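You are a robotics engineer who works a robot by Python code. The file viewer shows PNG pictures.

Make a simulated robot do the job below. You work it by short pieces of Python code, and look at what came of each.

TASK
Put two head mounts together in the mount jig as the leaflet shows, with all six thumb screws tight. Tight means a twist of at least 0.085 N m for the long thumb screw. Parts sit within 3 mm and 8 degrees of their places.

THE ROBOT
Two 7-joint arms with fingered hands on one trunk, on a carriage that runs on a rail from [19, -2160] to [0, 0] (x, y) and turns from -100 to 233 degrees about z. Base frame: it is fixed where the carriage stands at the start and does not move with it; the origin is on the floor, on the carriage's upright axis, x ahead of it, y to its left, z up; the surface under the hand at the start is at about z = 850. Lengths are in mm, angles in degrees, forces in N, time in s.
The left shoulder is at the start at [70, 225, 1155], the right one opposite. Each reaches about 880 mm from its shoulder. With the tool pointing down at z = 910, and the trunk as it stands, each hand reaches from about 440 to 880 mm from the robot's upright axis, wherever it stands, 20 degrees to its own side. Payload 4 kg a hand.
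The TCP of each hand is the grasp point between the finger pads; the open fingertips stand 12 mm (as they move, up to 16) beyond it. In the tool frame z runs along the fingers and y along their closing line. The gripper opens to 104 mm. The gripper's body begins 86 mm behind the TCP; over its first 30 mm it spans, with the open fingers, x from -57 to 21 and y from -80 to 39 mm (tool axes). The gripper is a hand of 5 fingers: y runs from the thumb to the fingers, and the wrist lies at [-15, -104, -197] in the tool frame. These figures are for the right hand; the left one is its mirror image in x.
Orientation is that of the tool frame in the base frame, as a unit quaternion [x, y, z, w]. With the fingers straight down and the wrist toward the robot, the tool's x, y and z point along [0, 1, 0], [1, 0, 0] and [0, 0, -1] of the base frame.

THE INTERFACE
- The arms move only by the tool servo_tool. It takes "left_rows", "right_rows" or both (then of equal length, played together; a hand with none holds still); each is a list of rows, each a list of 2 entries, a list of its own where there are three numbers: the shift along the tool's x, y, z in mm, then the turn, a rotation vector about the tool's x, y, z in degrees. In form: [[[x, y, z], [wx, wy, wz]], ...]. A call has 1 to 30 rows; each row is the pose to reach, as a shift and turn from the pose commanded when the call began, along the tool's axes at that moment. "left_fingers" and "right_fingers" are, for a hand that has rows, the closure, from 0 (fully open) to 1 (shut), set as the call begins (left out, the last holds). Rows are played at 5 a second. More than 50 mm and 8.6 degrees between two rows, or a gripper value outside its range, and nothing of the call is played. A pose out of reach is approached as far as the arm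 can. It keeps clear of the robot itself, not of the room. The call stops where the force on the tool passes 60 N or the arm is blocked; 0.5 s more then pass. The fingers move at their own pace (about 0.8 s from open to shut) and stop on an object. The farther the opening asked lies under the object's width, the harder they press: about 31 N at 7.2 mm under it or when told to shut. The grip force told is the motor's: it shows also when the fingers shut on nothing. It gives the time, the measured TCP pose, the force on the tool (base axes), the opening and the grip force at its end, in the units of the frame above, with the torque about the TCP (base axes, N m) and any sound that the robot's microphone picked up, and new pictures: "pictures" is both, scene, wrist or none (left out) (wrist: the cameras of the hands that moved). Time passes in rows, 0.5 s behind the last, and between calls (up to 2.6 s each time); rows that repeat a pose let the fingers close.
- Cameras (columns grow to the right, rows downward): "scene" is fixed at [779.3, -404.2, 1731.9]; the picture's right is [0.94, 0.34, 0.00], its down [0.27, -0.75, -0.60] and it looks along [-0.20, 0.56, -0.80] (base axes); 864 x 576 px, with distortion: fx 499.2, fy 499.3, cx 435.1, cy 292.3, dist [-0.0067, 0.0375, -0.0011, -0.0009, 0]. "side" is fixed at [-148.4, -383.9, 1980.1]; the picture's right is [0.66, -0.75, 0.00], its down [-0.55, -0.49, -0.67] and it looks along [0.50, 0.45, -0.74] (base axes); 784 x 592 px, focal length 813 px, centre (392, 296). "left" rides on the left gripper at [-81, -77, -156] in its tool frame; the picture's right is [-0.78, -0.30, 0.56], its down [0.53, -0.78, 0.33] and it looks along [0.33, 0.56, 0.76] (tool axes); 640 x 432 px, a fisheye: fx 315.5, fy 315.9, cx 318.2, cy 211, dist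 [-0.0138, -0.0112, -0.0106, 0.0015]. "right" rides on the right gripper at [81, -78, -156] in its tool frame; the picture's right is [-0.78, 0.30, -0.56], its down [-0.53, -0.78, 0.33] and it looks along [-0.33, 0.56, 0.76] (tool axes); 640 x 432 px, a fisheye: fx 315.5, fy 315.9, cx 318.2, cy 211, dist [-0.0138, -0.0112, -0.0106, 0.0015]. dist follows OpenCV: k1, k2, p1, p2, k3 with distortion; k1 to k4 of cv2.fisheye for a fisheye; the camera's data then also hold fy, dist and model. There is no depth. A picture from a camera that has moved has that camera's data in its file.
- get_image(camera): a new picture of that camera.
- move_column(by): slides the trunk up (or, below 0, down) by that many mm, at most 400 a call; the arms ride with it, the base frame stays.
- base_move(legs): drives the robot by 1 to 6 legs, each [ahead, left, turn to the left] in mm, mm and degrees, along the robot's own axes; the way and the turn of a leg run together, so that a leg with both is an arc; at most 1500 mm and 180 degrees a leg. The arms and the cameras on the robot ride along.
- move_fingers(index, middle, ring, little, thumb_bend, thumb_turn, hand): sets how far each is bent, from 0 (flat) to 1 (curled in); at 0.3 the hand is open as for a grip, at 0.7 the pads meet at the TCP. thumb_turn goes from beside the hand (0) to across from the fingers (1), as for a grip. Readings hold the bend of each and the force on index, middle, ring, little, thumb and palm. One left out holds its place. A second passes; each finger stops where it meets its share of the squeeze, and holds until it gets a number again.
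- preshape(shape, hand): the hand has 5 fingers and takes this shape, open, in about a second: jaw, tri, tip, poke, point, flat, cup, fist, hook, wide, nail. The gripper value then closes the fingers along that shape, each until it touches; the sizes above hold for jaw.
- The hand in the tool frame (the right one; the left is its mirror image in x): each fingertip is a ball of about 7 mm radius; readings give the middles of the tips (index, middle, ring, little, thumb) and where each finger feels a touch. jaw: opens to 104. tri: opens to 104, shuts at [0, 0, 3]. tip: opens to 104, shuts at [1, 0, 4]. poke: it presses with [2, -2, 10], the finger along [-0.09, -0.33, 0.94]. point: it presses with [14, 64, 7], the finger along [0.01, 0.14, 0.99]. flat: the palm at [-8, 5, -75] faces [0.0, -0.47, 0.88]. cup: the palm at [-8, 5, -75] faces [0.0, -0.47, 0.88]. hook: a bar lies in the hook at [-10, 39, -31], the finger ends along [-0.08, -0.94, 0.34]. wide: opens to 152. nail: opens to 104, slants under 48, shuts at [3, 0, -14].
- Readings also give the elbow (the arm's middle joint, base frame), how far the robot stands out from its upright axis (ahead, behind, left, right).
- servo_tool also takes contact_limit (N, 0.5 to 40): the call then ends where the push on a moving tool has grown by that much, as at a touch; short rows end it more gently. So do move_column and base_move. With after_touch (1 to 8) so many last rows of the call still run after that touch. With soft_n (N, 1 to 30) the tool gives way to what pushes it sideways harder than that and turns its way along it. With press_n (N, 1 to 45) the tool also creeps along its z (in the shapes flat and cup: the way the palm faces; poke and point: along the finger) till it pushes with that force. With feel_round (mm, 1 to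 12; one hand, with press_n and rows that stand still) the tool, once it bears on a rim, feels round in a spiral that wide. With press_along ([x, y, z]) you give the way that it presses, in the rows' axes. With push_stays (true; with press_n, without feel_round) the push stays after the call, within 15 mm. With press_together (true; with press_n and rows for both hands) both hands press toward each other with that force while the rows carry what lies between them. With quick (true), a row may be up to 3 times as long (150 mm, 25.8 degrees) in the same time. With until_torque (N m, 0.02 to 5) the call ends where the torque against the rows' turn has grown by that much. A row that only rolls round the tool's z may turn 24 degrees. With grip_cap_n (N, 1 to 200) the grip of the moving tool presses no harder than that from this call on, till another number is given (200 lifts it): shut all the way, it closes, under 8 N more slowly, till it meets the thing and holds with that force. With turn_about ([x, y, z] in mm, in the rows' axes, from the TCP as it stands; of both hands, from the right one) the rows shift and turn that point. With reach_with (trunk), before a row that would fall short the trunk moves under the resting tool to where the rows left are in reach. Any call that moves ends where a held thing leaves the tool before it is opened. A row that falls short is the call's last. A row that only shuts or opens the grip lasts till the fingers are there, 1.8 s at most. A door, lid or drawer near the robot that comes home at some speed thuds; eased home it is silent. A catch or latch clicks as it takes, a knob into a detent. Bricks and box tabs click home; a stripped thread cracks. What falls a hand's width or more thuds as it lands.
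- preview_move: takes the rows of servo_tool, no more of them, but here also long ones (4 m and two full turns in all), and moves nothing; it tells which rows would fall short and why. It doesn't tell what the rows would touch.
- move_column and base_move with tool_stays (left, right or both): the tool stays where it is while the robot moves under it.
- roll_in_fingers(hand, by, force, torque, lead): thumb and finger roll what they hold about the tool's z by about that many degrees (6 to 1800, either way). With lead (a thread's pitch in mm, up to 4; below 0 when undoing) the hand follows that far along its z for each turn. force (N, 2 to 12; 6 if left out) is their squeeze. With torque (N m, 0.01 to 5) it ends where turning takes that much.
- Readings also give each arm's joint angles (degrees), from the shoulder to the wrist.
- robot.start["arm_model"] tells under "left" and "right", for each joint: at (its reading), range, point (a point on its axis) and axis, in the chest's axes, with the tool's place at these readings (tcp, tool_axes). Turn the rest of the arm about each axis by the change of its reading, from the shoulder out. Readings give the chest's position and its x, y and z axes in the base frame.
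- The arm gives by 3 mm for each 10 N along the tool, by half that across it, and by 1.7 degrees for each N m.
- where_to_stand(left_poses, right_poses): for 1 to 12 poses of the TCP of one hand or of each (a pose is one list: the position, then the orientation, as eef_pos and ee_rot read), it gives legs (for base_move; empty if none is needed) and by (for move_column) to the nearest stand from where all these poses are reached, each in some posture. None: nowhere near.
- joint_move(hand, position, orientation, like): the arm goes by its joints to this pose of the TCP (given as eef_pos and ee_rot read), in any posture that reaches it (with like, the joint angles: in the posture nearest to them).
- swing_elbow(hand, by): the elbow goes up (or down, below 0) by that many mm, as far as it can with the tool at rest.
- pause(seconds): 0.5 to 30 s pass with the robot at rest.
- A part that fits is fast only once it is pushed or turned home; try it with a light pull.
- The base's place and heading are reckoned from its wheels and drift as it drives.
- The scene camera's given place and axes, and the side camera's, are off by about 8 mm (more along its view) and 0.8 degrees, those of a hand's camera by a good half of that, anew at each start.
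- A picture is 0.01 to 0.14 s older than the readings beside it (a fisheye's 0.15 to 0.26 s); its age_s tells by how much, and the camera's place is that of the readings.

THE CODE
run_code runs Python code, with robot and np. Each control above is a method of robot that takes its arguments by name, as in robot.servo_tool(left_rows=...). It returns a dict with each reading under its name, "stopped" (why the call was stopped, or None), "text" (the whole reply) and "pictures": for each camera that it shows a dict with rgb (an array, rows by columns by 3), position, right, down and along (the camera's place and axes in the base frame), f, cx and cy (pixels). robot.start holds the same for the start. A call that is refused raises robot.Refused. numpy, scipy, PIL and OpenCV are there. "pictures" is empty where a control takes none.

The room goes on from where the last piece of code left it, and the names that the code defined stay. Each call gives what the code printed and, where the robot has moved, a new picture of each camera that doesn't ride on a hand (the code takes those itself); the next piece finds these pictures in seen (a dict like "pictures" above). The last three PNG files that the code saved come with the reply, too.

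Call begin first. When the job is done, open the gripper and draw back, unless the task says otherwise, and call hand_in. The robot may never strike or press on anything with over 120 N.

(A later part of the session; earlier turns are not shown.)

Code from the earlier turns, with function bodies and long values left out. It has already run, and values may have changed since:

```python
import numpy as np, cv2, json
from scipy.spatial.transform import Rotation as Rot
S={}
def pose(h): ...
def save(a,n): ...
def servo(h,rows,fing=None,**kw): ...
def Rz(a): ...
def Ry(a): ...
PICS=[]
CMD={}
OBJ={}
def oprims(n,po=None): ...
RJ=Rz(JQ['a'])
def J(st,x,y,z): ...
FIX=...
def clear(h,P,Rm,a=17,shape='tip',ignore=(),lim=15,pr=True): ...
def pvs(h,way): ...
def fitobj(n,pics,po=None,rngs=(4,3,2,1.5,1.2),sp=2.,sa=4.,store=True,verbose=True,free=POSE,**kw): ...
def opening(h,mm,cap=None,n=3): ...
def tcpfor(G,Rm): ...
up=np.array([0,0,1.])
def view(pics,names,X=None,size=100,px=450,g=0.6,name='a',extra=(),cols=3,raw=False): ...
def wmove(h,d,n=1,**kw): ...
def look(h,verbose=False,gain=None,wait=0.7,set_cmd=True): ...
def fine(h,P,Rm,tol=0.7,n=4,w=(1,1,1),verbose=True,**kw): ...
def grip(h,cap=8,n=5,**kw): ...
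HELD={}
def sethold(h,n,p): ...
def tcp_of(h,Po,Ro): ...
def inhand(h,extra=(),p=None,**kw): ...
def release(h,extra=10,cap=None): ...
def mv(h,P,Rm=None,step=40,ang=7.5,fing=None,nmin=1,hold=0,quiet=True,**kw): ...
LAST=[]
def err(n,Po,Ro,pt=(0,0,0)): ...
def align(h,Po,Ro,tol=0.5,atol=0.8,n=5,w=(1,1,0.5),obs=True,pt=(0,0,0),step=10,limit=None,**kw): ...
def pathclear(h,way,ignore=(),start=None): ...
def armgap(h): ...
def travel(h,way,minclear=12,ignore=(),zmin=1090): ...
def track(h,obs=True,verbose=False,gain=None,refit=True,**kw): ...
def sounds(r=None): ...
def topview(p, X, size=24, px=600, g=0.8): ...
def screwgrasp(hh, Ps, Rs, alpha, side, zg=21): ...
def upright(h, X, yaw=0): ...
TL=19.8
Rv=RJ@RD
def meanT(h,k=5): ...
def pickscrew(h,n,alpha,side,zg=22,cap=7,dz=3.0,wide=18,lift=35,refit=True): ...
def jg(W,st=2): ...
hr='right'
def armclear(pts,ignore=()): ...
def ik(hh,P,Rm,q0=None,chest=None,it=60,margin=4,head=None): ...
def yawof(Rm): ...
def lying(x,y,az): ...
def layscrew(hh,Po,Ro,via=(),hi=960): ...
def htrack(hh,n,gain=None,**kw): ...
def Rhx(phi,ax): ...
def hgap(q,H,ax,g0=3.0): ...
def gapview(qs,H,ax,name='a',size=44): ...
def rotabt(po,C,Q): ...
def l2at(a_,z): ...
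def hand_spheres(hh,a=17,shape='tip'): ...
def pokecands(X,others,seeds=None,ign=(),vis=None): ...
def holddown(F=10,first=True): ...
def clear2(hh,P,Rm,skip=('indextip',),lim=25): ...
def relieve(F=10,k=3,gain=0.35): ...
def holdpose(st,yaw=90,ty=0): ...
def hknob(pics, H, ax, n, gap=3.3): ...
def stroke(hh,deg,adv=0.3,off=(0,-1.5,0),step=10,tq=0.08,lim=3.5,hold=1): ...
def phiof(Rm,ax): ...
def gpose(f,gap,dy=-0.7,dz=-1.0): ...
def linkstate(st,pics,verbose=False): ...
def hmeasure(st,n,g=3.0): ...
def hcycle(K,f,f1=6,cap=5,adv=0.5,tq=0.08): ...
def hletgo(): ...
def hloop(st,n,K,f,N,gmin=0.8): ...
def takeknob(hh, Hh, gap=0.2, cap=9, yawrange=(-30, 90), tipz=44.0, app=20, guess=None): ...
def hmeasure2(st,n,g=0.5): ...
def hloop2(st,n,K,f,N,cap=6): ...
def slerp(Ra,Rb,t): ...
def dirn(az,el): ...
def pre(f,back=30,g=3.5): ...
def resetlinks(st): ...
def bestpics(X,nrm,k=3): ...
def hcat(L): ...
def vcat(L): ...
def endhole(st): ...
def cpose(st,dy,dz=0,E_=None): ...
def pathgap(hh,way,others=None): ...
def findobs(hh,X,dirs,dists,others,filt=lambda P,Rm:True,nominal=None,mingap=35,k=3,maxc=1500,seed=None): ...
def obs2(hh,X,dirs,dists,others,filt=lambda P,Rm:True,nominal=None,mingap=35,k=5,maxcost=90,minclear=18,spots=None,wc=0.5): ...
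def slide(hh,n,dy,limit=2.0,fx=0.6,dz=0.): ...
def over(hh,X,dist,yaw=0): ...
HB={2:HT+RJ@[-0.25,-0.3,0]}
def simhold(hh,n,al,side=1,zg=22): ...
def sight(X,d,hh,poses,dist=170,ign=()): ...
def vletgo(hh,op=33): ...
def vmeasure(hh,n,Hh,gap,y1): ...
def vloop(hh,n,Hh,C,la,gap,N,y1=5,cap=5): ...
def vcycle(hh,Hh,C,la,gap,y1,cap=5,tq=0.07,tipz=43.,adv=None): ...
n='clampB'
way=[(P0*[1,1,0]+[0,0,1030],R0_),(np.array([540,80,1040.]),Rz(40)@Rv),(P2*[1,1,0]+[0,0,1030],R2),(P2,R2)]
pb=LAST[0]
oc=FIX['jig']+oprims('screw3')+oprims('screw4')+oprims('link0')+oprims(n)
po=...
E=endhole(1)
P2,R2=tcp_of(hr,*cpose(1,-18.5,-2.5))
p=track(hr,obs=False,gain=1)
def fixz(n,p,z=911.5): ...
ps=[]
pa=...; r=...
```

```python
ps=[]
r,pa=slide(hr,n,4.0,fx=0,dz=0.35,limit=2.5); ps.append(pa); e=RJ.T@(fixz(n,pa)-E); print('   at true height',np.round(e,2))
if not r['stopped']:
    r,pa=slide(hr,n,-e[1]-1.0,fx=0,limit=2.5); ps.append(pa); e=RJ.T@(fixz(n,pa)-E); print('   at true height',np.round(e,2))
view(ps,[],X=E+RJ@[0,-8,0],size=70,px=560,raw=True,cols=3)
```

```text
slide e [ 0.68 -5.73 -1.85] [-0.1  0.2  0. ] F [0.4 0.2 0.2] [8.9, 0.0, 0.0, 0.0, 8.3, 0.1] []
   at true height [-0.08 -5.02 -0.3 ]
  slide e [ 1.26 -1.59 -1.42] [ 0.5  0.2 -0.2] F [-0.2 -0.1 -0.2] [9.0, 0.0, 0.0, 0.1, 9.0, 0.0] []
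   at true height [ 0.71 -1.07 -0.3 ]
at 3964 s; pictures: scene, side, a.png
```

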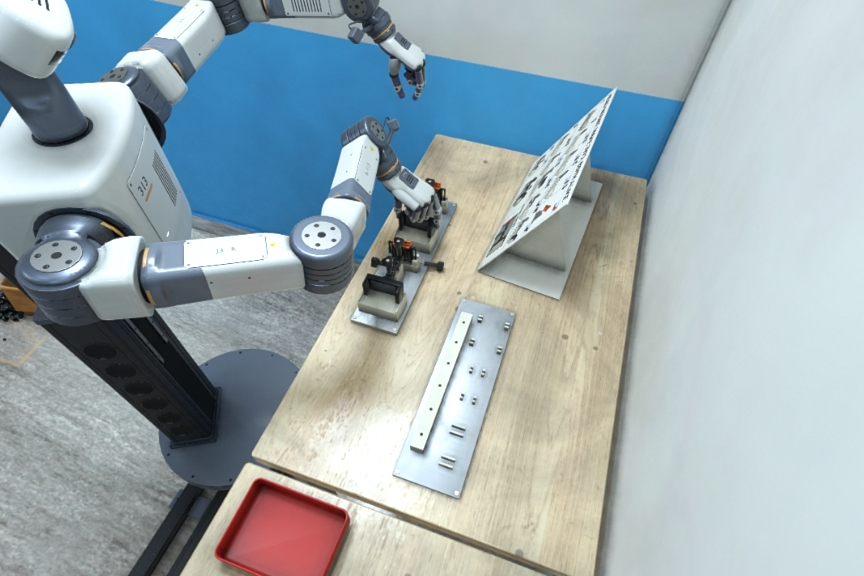

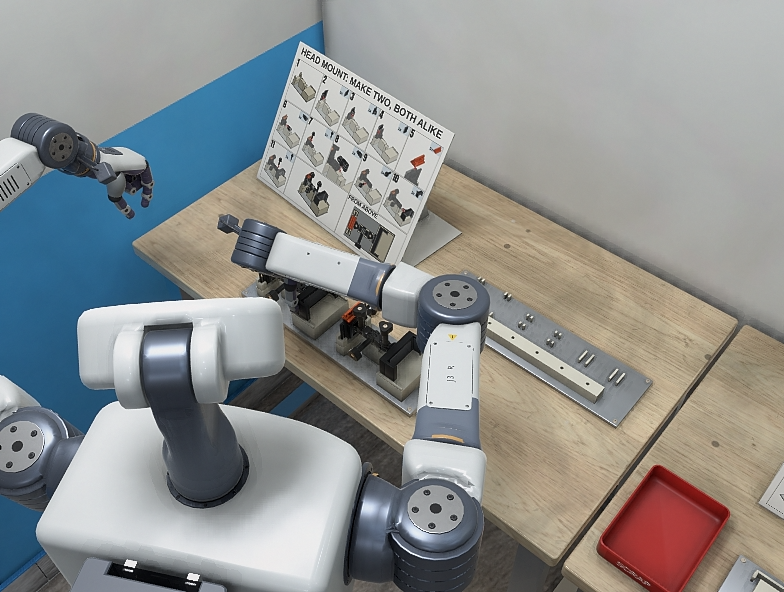

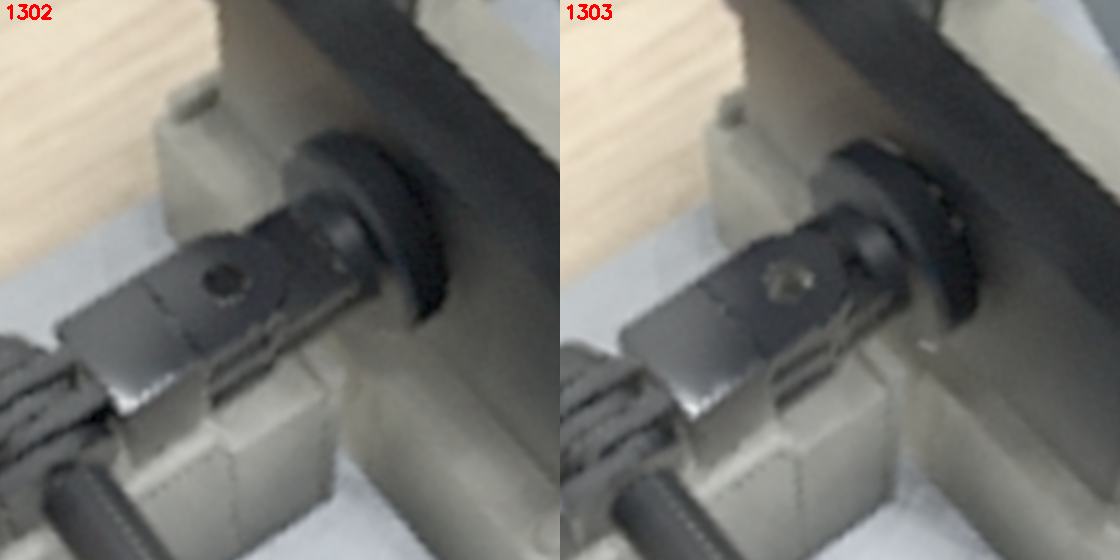

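```python
for i in range(3):
    P0,R0_=CMD[hr]; r=mv(hr,P0-RJ@[e[0]*0.8,e[1]*0.9,0.1*(i==0)],R0_,step=0.5,nmin=2,contact_limit=2.5); pa=track(hr,obs=False,gain=1 if r['stopped'] else None)
    po=fitobj('link1',[pa],sp=.5,sa=1,occ=FIX['jig']+oprims('screw3')+oprims('screw4')+oprims('link0')+oprims(n),store=False,free=['x','y','rz'],verbose=False); E2=po[0]+po[1]@[0,-28,0]
    e=RJ.T@(fixz(n,pa)-(E+E2)/2); print(np.round(e,2),jg(E2,1),np.round(meanT(hr,3)[1],1))
    if np.abs(e[:2]).max()<0.35: break
view([pa],[n,'link1'],X=E+RJ@[0,-8,0],size=70,px=560,raw=True,cols=3)
```

```text
[ 0.12  0.41 -0.35] [  0.2 -73.6 911.9] [ 0.5 -0.1  0.4]
[ 0.07  0.4  -0.35] [  0.2 -73.7 911.9] [ 1.8 -0.3  0. ]
[ 0.07  0.62 -0.35] [  0.1 -73.8 911.9] [ 0.5 -0.2  2.1]
at 3973 s; pictures: scene, side, a.png
```

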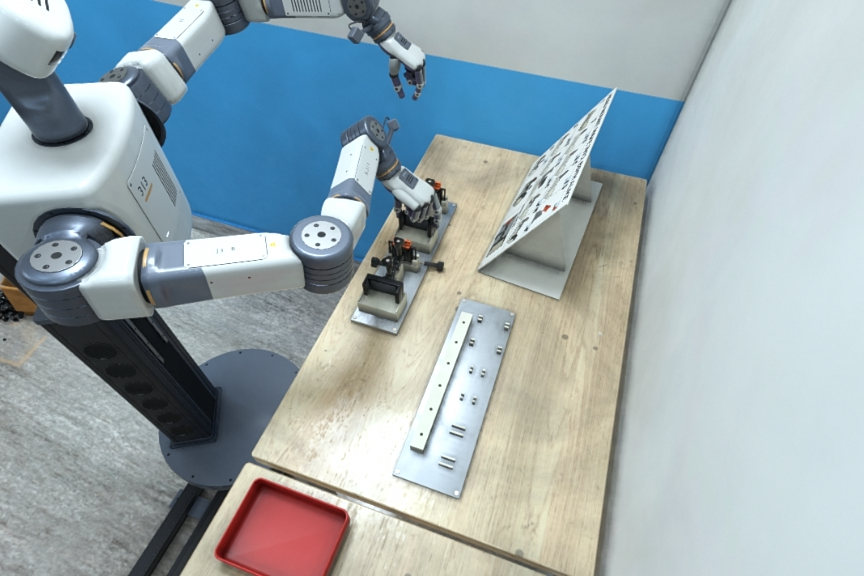

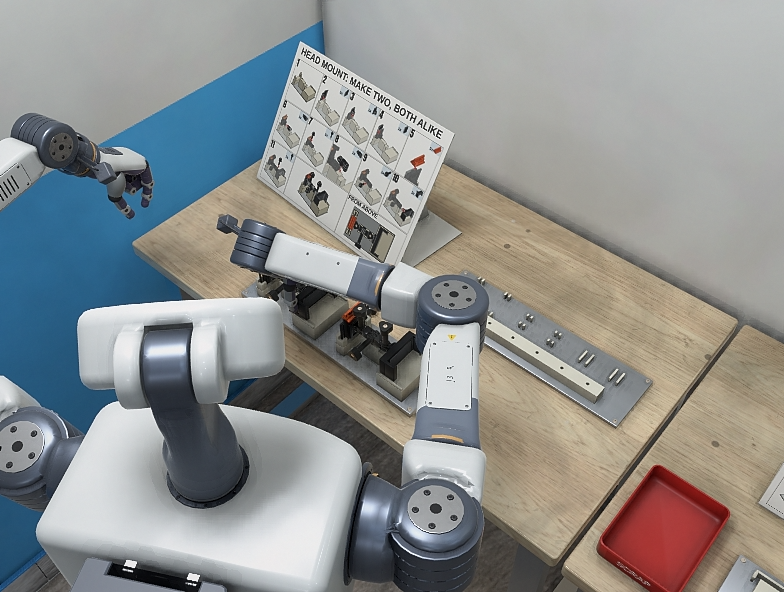

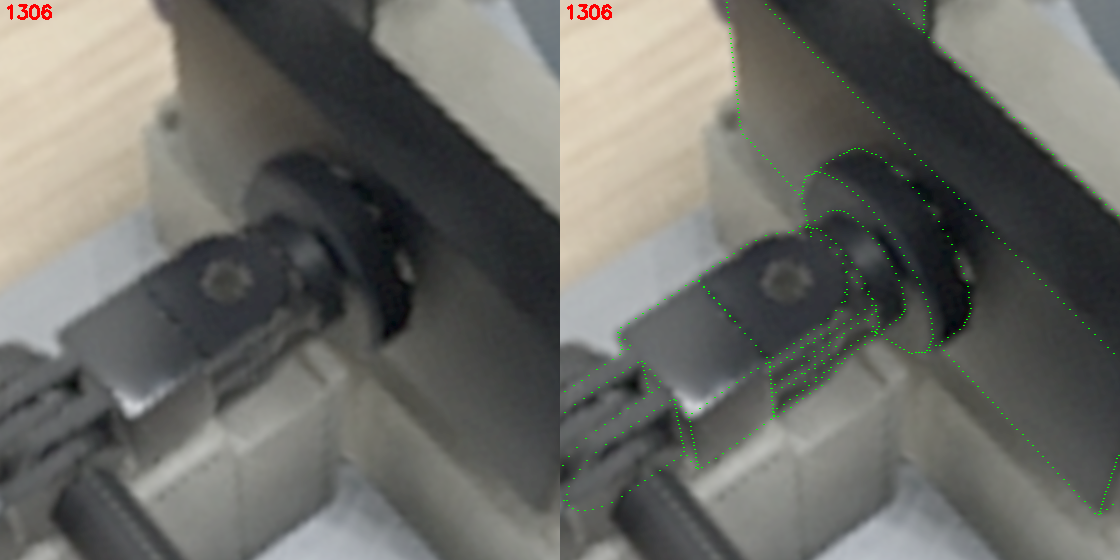

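```python
wmove(hr,[0,0,0.3],2); release(hr,14); print(S['right_finger forces'],S['right_opening']); r=wmove(hr,[0,0,15],4); print(sounds(r)); p1=look(hr,gain=1); wmove(hr,[0,0,40],3); p2=look(hr,gain=1); opening(hr,18)
OBJ[n]=(fixz(n,pa),RJ)
HT=E*[1,1,0]+[0,0,919.3]
P,Rm=over(hr,HT,147,yaw=15); travel(hr,[(P*[1,1,0]+[0,0,CMD[hr][0][2]],Rm),(P,Rm)],minclear=8,zmin=1120); p3=look(hr,gain=1)
d=HT-p3['position']; print(d)
if np.linalg.norm(d[:2])>1.5: wmove(hr,d*[1,1,0],2); p3=look(hr,gain=1)
oc=FIX['jig']+oprims('screw3')+oprims('screw4')+oprims('link0')
fitobj(n,[p1,p2,p3],sp=1,sa=1.5,occ=oc+oprims('link1')); fitobj('link1',[p1,p2,p3],sp=.7,sa=1.5,occ=oc+oprims(n)); print(jg(OBJ[n][0],1),Rot.from_matrix(RJ.T@OBJ[n][1]).as_rotvec(degrees=True),jg(endhole(1),1))
save(hcat([topview(p3,HT,24,600,0.5),topview(p3,HT+RJ@[0,-10,0],110,600,0.6)]),'a')
```

```text
[0.0, 0.0, 0.0, 0.1, 0.0, 0.0] 88.2
[]
  at [578. 330. 915.] elbow [486.9, -30.1, 1136.5] clear (11.3, 'clampB', 'thumb') arm (96, 'screw3')
[  -1.367   -1.28  -149.142]
  fit clampB n 775 med 0.28 d [-0.49 -0.03  0.22] da [ 0.1  0.3 -0.4] sd [0.06 0.05 0.14 0.16 0.2  0.08]
  fit link1 n 196 med 0.21 d [ 0.05  0.17 -0.28] da [-0.   0.4  0.4] sd [0.11 0.16 0.29 0.99 0.66 0.36]
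[ -0.1 -73.3 911.7] [ 0.084  0.298 -0.418] [  0.3 -73.8 911.6]
at 3986 s; pictures: scene, side, a.png
```

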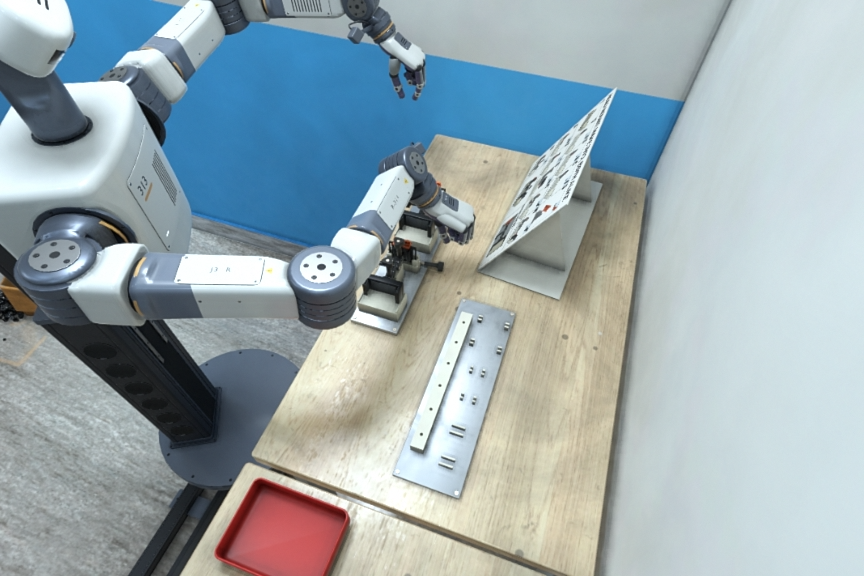

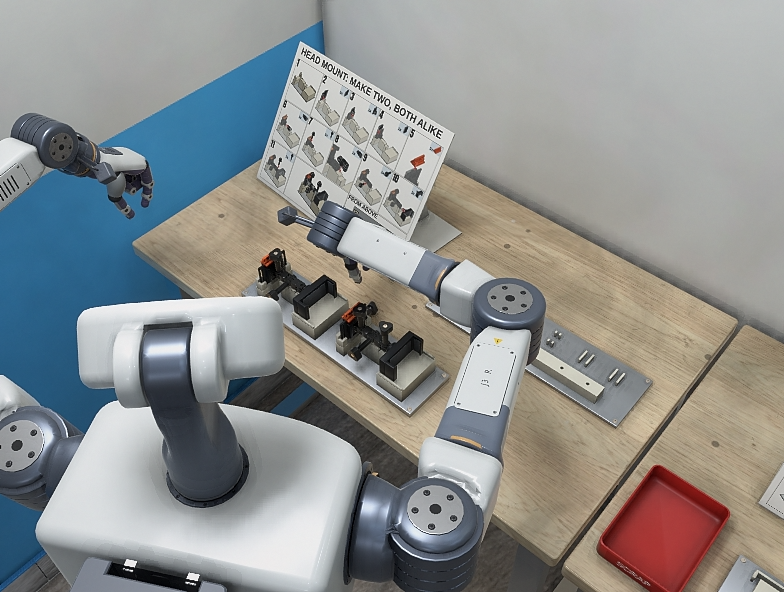

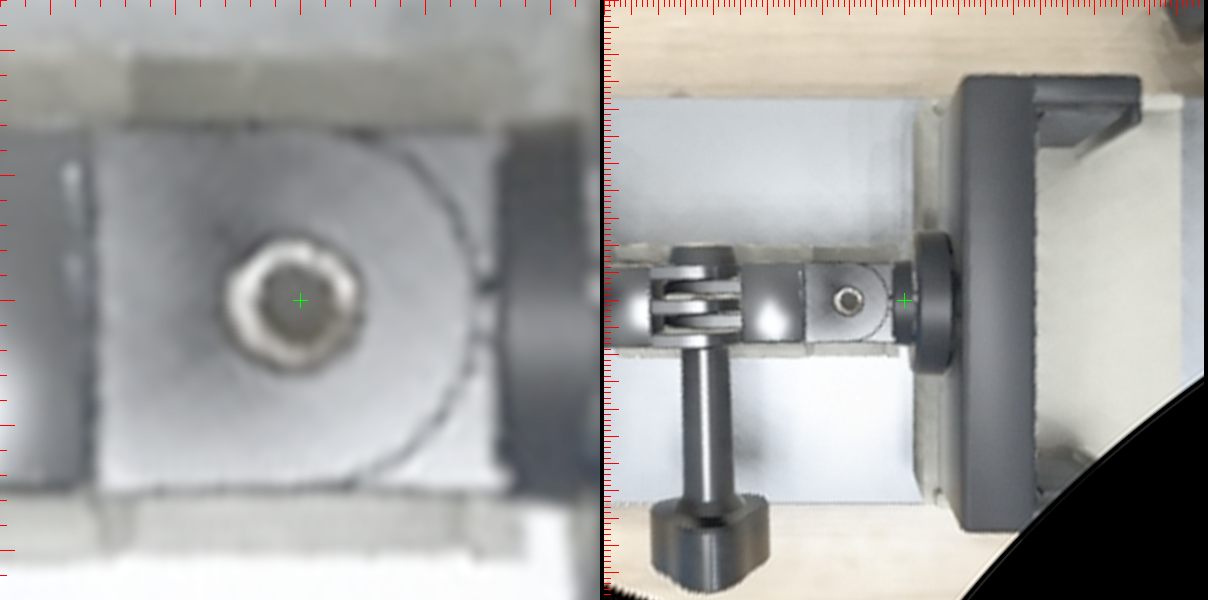

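```python
HB[1]=HT+RJ@[-0.12,0.28,0]
n='screw0'
G,Rg=screwgrasp(hr,*OBJ[n],86,1,23); Pg=tcpfor(G+[0,0,0.5],Rg)
way=[(CMD[hr][0]*[1,1,0]+[0,0,1010],CMD[hr][1]),(np.array([560,280,1020.]),Rz(80)@Rv),(Pg+[0,0,130],Rg),(Pg+[0,0,60],Rg)]
print(pvs(hr,way+[(Pg,Rg)]),pathclear(hr,way))
for dz in (0,10,20,30,45,60,80): print(dz,clear(hr,Pg+dz*up,Rg,16,pr=False,ignore=[n],lim=25))
```

```text
ok (12.1, 'clampB', 'index', [548.0, 287.0, 927.0])
0 [(4.5, 'jig', 'index'), (5.8, 'table', 'indextip'), (12.6, 'clampB', 'index')]
10 [(4.9, 'jig', 'indextip'), (12.5, 'clampB', 'index'), (15.8, 'table', 'indextip')]
20 [(6.6, 'jig', 'index'), (12.5, 'clampB', 'index')]
30 [(6.6, 'jig', 'index'), (12.4, 'clampB', 'index')]
45 [(8.3, 'jig', 'indextip'), (12.3, 'clampB', 'index')]
60 [(12.3, 'clampB', 'index'), (19.4, 'jig', 'indextip')]
80 [(18.2, 'clampB', 'index')]
at 3986 s; pictures: scene, side
```

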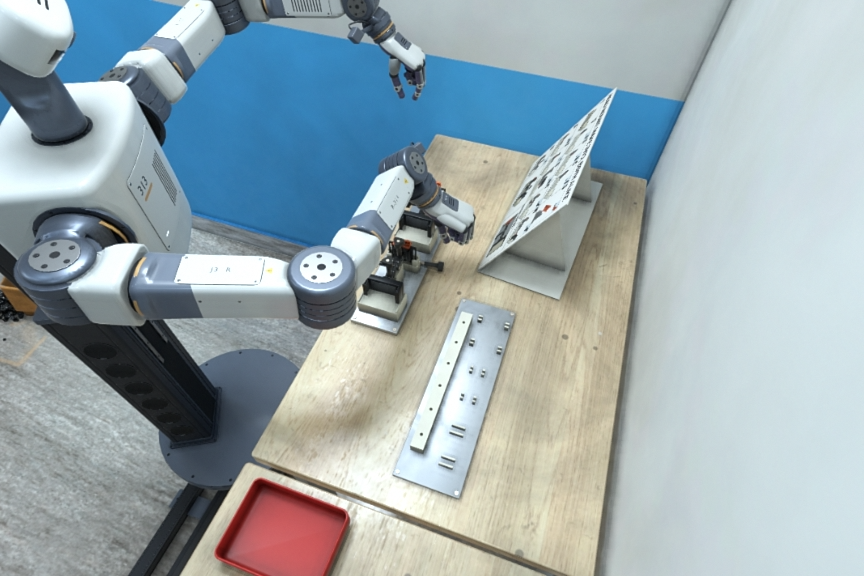

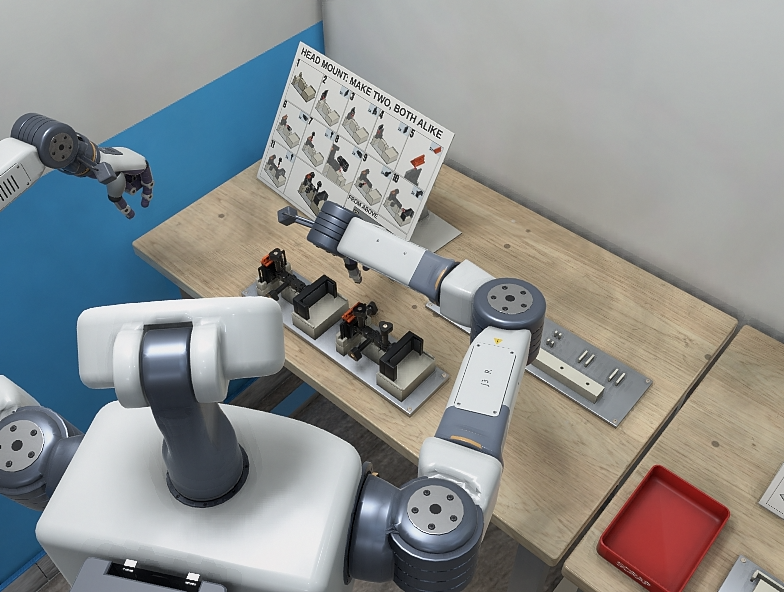

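```python
bk=-Rg[:,2]; print(bk)
way=way[:2]+[(Pg+bk*120,Rg),(Pg+bk*60,Rg)]
opening(hr,17); travel(hr,way,zmin=1100,minclear=12); p1=look(hr,gain=1); p2=fine(hr,Pg+bk*25,Rg,tol=0.9,n=3,step=10); print(S['right_joint angles'],p1['nm'],p2['nm'])
fitobj(n,[p1,p2]+[x for x in PICS if x.get('id') in (1282,1283)],sp=1,sa=2,occ=FIX['jig']); print(OBJ[n][0],OBJ[n][1][:,2])
view([p1,p2],[n],size=100,px=450,raw=True,cols=4)
```

```text
[0.275 0.095 0.957]
  at [564. 293. 924.] elbow [487.7, -50.4, 1107.3] clear (24.3, 'jig', 'index') arm (47, 'leaflet')
  fine 2 e [0.01 0.06 0.38] ea [-0.14 -0.15  0.14] nm 69
[75.0, 13.7, -73.5, 47.3, 108.8, -76.3, -47.5] 77 69
  fit screw0 n 606 med 0.27 d [-0.48  0.29  0.67] da [-0.2  0.2 -0.1] sd [0.11 0.06 0.1  0.76 0.46 0.25]
[525.113 279.523 868.994] [ 0.921  0.316 -0.228]
at 3996 s; pictures: scene, side, a.png
```

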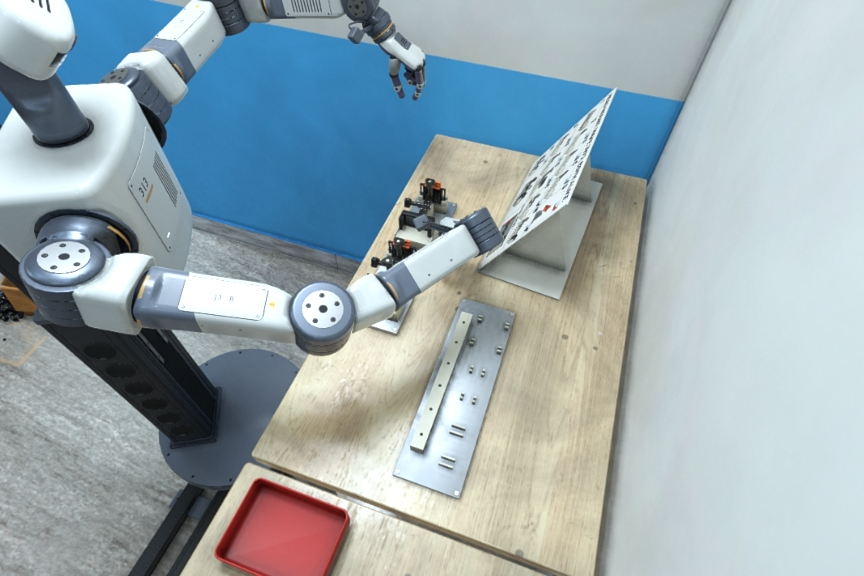

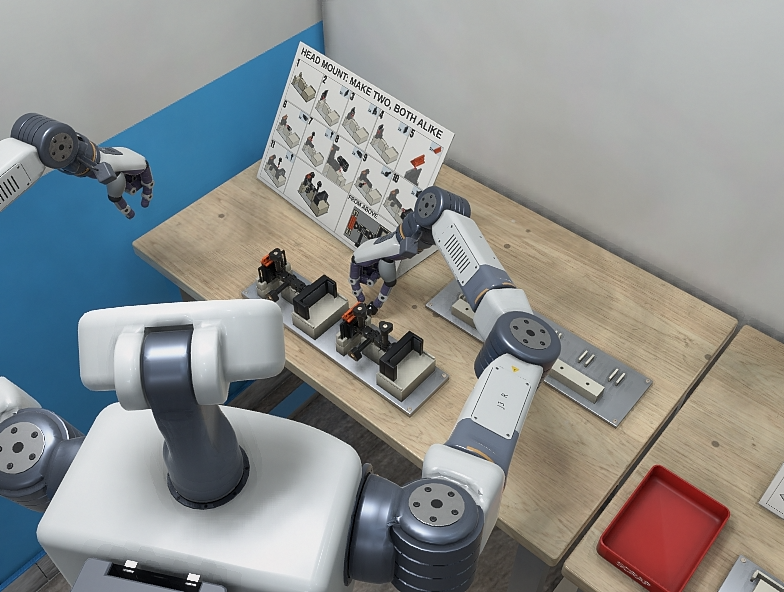

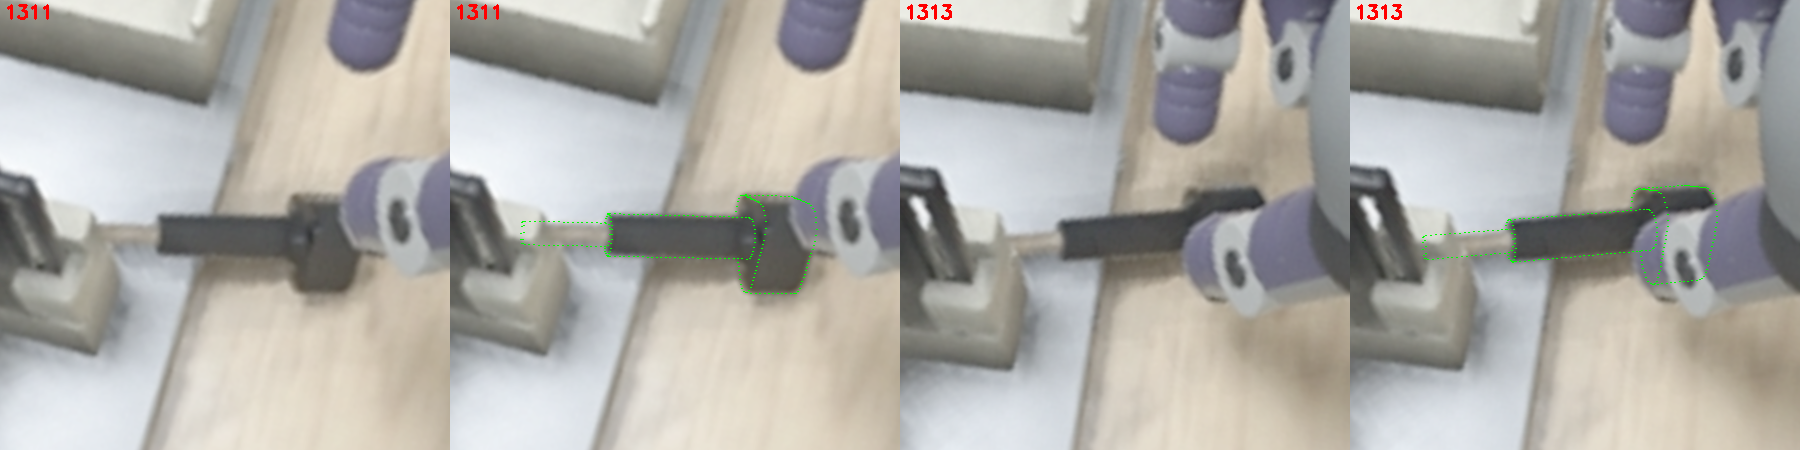

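```python
G,Rg=screwgrasp(hr,*OBJ[n],86,1,23); Pg=tcpfor(G+[0,0,0.0],Rg); bk=-Rg[:,2]
fine(hr,Pg+bk*12,Rg,tol=0.8,n=2,step=5,contact_limit=2.5); p=fine(hr,Pg,Rg,tol=0.7,n=3,step=2,contact_limit=2.5); print(S['right_finger forces'],S['right_wrist_force'],armgap(hr))
grip(hr,7,n=7); p=look(hr,gain=1); sethold(hr,n,p); print(S['right_finger forces'],S['right_opening'])
r=mv(hr,CMD[hr][0]+bk*8+[1,1,0],step=2,contact_limit=2.5); p=look(hr,gain=1); print(S['right_finger forces']); view([p],[],X=G,size=100,px=500,raw=True)
```

```text
fine 1 e [-0.72  0.03 -0.19] ea [ 0.29  0.27 -0.21] nm 70
  fine 3 e [-0.53 -0.6  -0.32] ea [ 0.37 -0.17  0.28] nm 47
[0.5, 0.1, 0.0, 0.0, 0.0, 0.0] [0.1, -0.6, 0.8] (42, 'leaflet')
  grip open 7.3 force 7.1 ff [6.1, 0.0, 0.0, 0.1, 6.0, 0.1] F [0.4, 0.5, 0.1] tips [0.7 9.5 4.4] [ 0.2 -9.5  3.1] None
[6.0, 0.0, 0.1, 0.0, 6.0, 0.0] 7.3
[6.2, 0.0, 0.0, 0.1, 6.2, 0.1]
at 4008 s; pictures: scene, side, a.png
```

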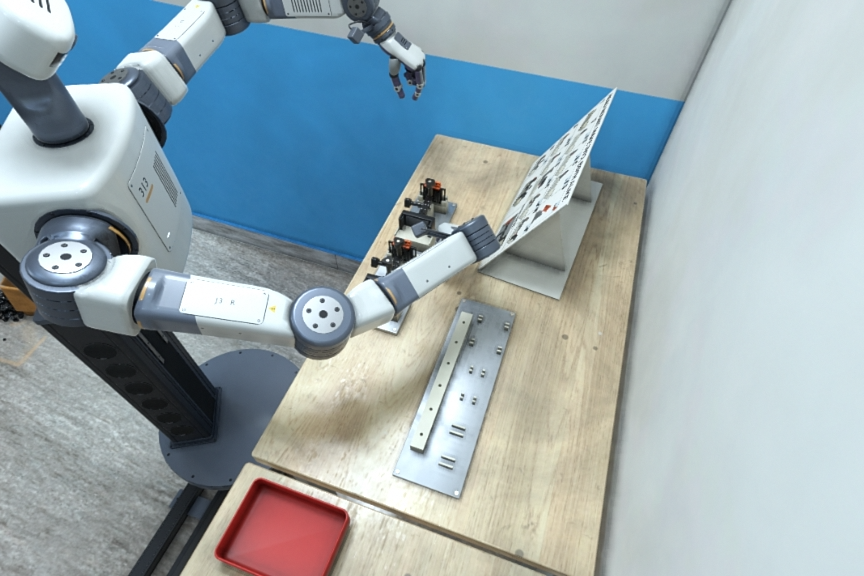

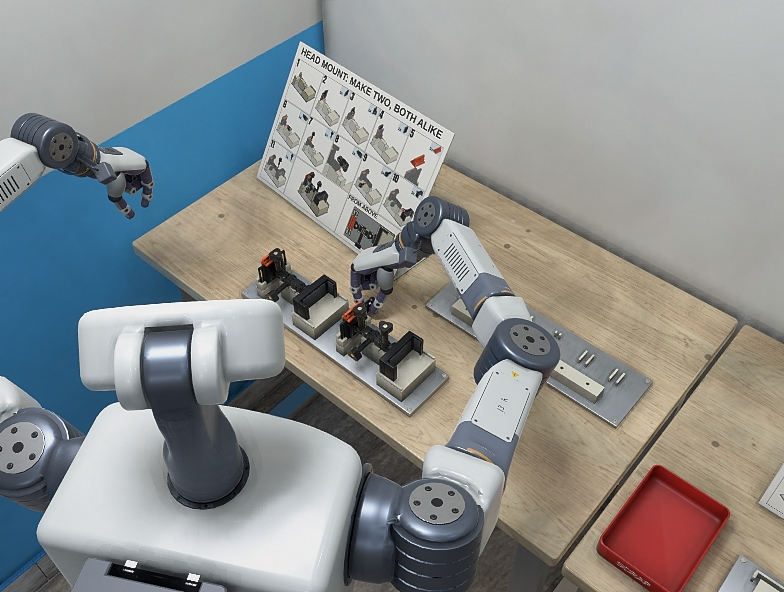

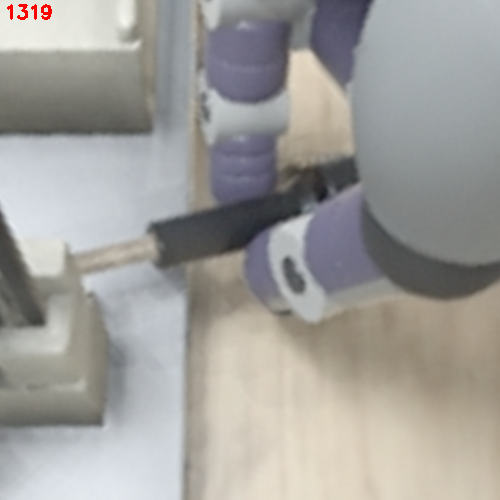

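```python
r=mv(hr,CMD[hr][0]+bk*30,step=6,contact_limit=3); r=mv(hr,CMD[hr][0]+bk*40,step=15); p=inhand(hr,sp=1.,sa=3.); print(S['right_finger forces'],OBJ[n][1]); view([p],[n],size=100,px=450,raw=True,cols=2)
Ps,Rs=OBJ[n]; a=Rs[:,2]; Pl,Rl=lying(520,10,-55)
# keep the roll it had on the table, take the pitch of a screw that lies free
u=up-a*(a@up); u/=np.linalg.norm(u); A=np.stack([u,np.cross(a,u),a],1); Ro=Rl@A.T@Rs; Po=Pl
P2,R2=tcp_of(hr,Po,Ro); print(np.round(P2),yawof(R2),R2[:,2],np.degrees(np.arctan2((A.T@Rs)[1,0],(A.T@Rs)[0,0])),clear(hr,P2,R2,17,pr=False,ignore=[n],lim=30))
way=[(CMD[hr][0]*[1,1,0]+[-5,-5,1020],CMD[hr][1]),(np.array([560,150,1020.]),Rz(70)@Rv),(P2*[1,1,0]+[0,0,980],R2),(P2+35*up,R2)]
print(pvs(hr,way+[(P2,R2)]),pathclear(hr,way))
```

```text
fit screw0 n 73 med 0.25 d [-0.51  0.47  0.45] da [-1.  -1.5  2.2] sd [0.29 0.43 0.87 2.25 2.57 1.44]
[6.2, 0.0, 0.0, 0.0, 6.2, 0.0] [[ 0.182  0.361  0.915]
 [ 0.109 -0.932  0.347]
 [ 0.977  0.036 -0.209]]
[519.   9. 860.] 33.623975914603314 [ 0.05  -0.049 -0.998] -2.1200300952118254 [(-0.6, 'table', 'indextip')]
ok (34.3, 'table', 'indextip', [519.0, 9.0, 895.0])
at 4011 s; pictures: scene, side, a.png
```

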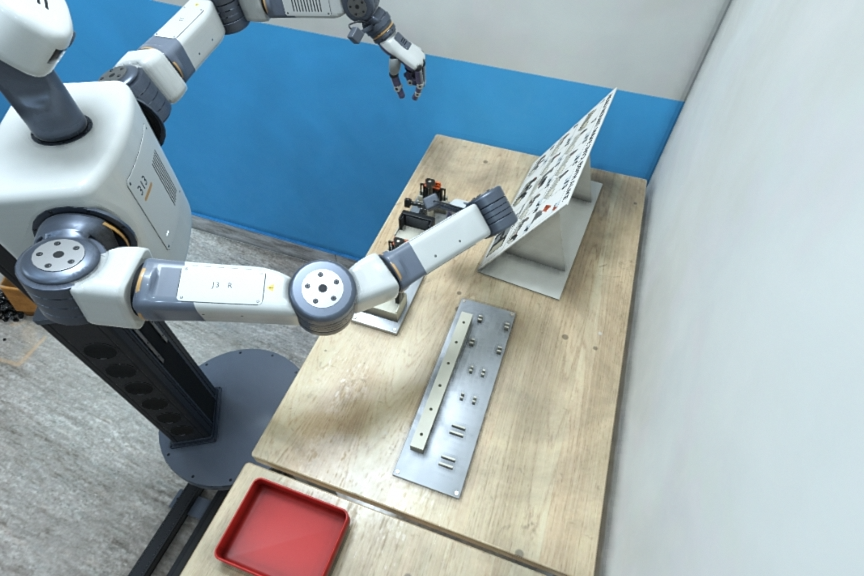

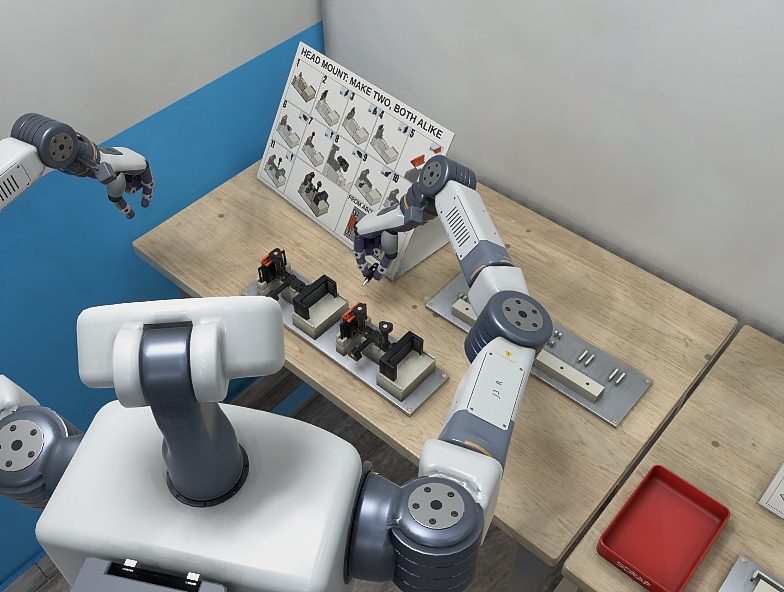

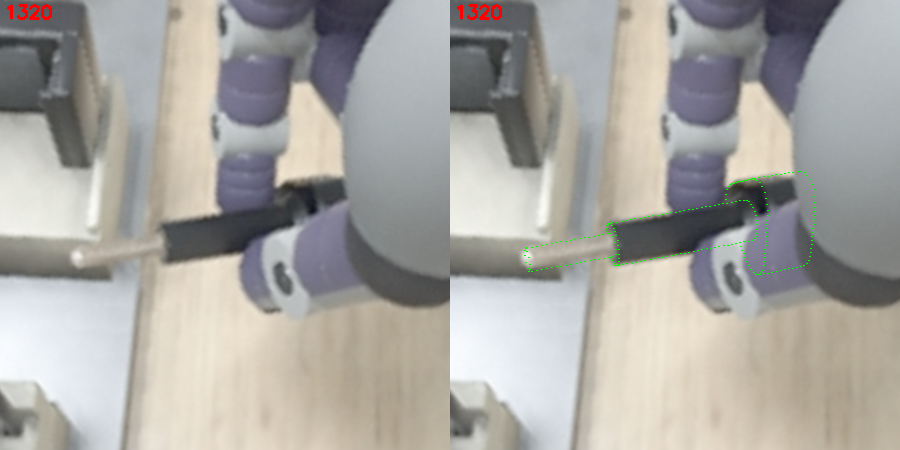

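```python
travel(hr,way[:3],zmin=1100); layscrew(hr,Po,Ro,hi=960); print(OBJ[n][0],OBJ[n][1][:,2])
```

```text
at [519.   9. 980.] elbow [439.6, -370.3, 1150.2] clear (99,) arm (184, 'screw1')
  at [519.   9. 895.] elbow [432.8, -371.5, 1130.7] clear (34.3, 'table', 'indextip') arm (136, 'clampA')
  fit screw0 n 65 med 0.17 d [ 0.13 -0.23  0.18] da [-0.  0.  0.] sd [0.57 0.21 0.8  2.25 2.53 1.5 ]
[6.2, 0.0, 0.0, 0.0, 6.2, 0.1]
  [resync] err 4.6 mm 0.2 deg pos [518.9   8.6 862.9] F [-0.2, 0.4, -0.2] T [-0.01, -0.02, -0.02] stopped in row 9 (right hand): the force on the tool changed by as much as was asked; the commanded 
  lower: left [0.04 0.53 4.13] F [-0.1, -0.6, 0.7]
  fit screw0 n 383 med 0.17 d [0.49 1.17 0.  ] da [ 0.   0.  -0.8] sd [0.08 0.08 0.18]
[508.153  29.58  854.   ] [ 0.558 -0.816  0.151]
at 4028 s; pictures: scene, side, a.png
```

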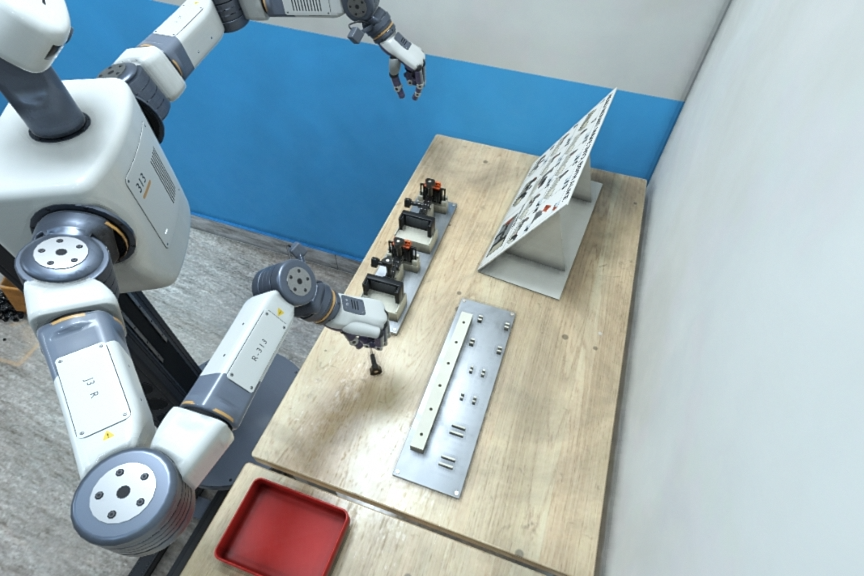

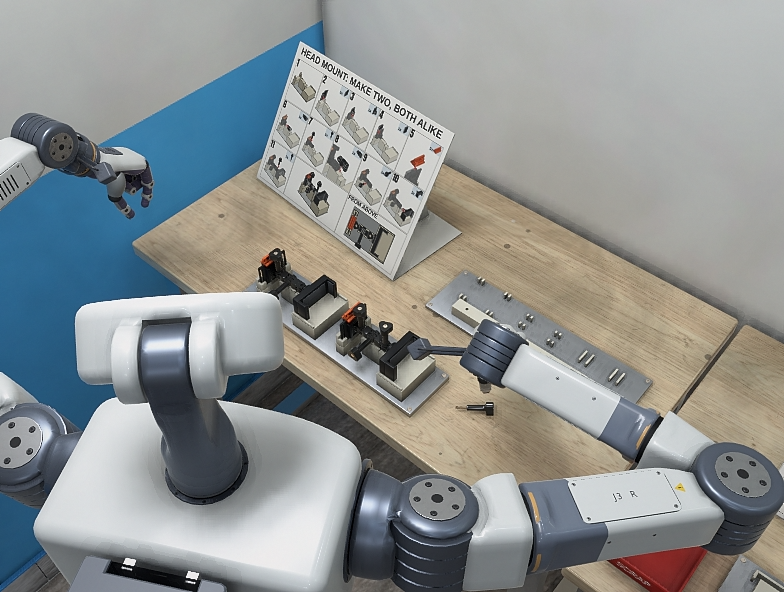

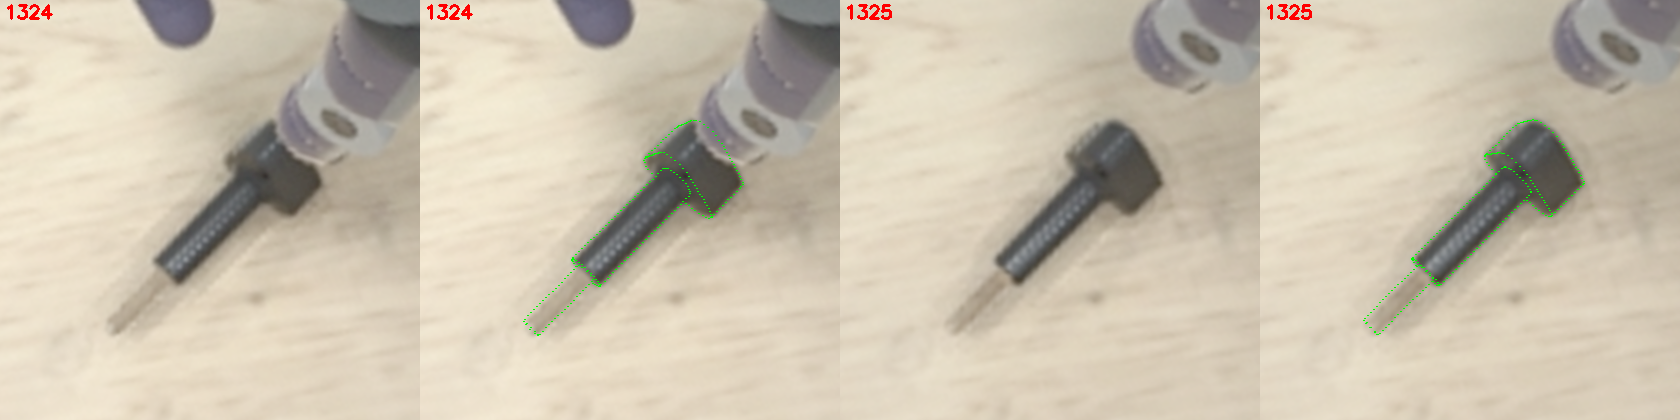

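```python
Hh=HB[1]; HELD[hr],Pg,Rg=simhold(hr,n,51)
for yaw in (90,100,110,120):
    P,Rm=upright(hr,Hh+[0,0,TL-16],yaw); q,ne,pts=ik(hr,P,Rm,it=60); print(yaw,np.round(P),np.round(q),round(ne,1),armclear(pts),clear(hr,P,Rm,18,pr=False,ignore=[n],lim=45))
HELD.pop(hr)
opening(hr,18); travel(hr,[(Pg+55*up,Rg)],zmin=1100)
p=pickscrew(hr,n,51,1,zg=22,lift=45); print(HELD[hr]); view([p],[n],size=100,px=500,raw=True,cols=2)
```

```text
90 [476. 385. 948.] [  84.    5. -100.   94.   22.  -72.   27.] 0.1 (76, 'capA') [(8.8, 'clampB', 'thumbtip'), (13.5, 'screw3', 'index'), (17.7, 'link0', 'indextip'), (18.9, 'link1', 'indextip'), (20.3, 'capB', 'index'), (21.6, 'sliderB', 'index'), (22.1, 'screw4', 'index'), (25.3, 'plateB', 'index'), (29.2, 'padA', 'index'), (32.9, 'jig', 'indextip'), (42.8, 'capA', 'thumb')]
100 [476. 384. 948.] [  84.   10. -100.   98.   22.  -62.   21.] 0.2 (63, 'screw2') [(8.8, 'clampB', 'thumbtip'), (17.5, 'link0', 'indextip'), (18.5, 'screw3', 'index'), (18.9, 'link1', 'indextip'), (21.8, 'screw4', 'index'), (22.5, 'sliderB', 'index'), (26.7, 'capB', 'index'), (27.7, 'plateB', 'index'), (32.9, 'jig', 'indextip'), (35.1, 'capA', 'thumb'), (35.5, 'padA', 'index'), (39.1, 'plateA', 'thumb')]
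110 [476. 383. 948.] [  85.   15. -100.  100.   24.  -51.   14.] 0.0 (63, 'screw2') [(8.8, 'clampB', 'thumbtip'), (17.3, 'link0', 'indextip'), (18.9, 'link1', 'indextip'), (19.1, 'screw4', 'index'), (23.3, 'screw3', 'index'), (25.1, 'sliderB', 'index'), (30.5, 'capA', 'thumb'), (32.8, 'plateB', 'index'), (32.9, 'jig', 'indextip'), (34.1, 'capB', 'index'), (36.0, 'plateA', 'thumb'), (40.1, 'padB', 'thumb'), (42.8, 'padA', 'index')]
120 [477. 383. 948.] [  86.   19. -102.  100.   28.  -39.    6.] 0.0 (63, 'screw2') [(8.8, 'clampB', 'thumbtip'), (17.0, 'link0', 'indextip'), (18.8, 'link1', 'indextip'), (20.2, 'screw4', 'index'), (26.0, 'screw3', 'indextip'), (26.6, 'capA', 'thumb'), (28.6, 'sliderB', 'index'), (30.4, 'screw2', 'thumb'), (32.9, 'jig', 'indextip'), (35.3, 'padB', 'thumb'), (35.6, 'plateA', 'thumb'), (39.1, 'sliderA', 'thumb'), (39.5, 'capB', 'index'), (39.5, 'plateB', 'index'), (39.9, 'screw5', 'cam')]
  at [521.  10. 918.] elbow [380.7, -429.3, 1151.7] clear (39.6, 'screw0', 'indextip') arm (139, 'tray')
  fine 1 e [-0.83  0.28  0.16] ea [-0.27  0.16  0.15] nm 325
  fit screw0 n 172 med 0.22 d [-0.25  0.04  0.  ] da [ 0.   0.  -0.7] sd [0.13 0.13 0.27]
  fine 2 e [ 0.24 -0.49  0.01] ea [-0.1  -0.25 -0.11] nm 336
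  fine 1 e [ 0.2  -0.2   0.36] ea [ 0.39 -0.05 -0.13] nm 333
  down e [ 0.05 -0.33 -0.85] [0.2, -0.7, 1.2] [0.1, 0.1, 0.0, 0.0, 2.2, 0.0] [None, None, None, None, [-5.0, -18.7, 11.6]]
  grip open 7.6 force 3.5 ff [3.2, 0.1, 0.0, 0.0, 4.5, 0.0] F [-1.1, -0.4, 1.3] tips [1.1 9.1 4. ] [  0.7 -12.1   3.1] None
  fit screw0 n 98 med 0.27 d [-0.51 -0.33 -0.96] da [-0.  -0.8  2.2] sd [0.3  0.38 0.8  2.13 2.19 0.92]
  open 6.4 [2.7, 0.0, 0.0, 0.1, 3.0, 0.0] [[0.5, 3.9, 5.6], None, None, None, [-0.5, -6.2, 3.8]]
('screw0', array([15.727, -1.007, 20.205]), array([[ 0.64 , -0.038, -0.768],
       [-0.014, -0.999,  0.038],
       [-0.769, -0.014, -0.64 ]]))
at 4045 s; pictures: scene, side, a.png
```

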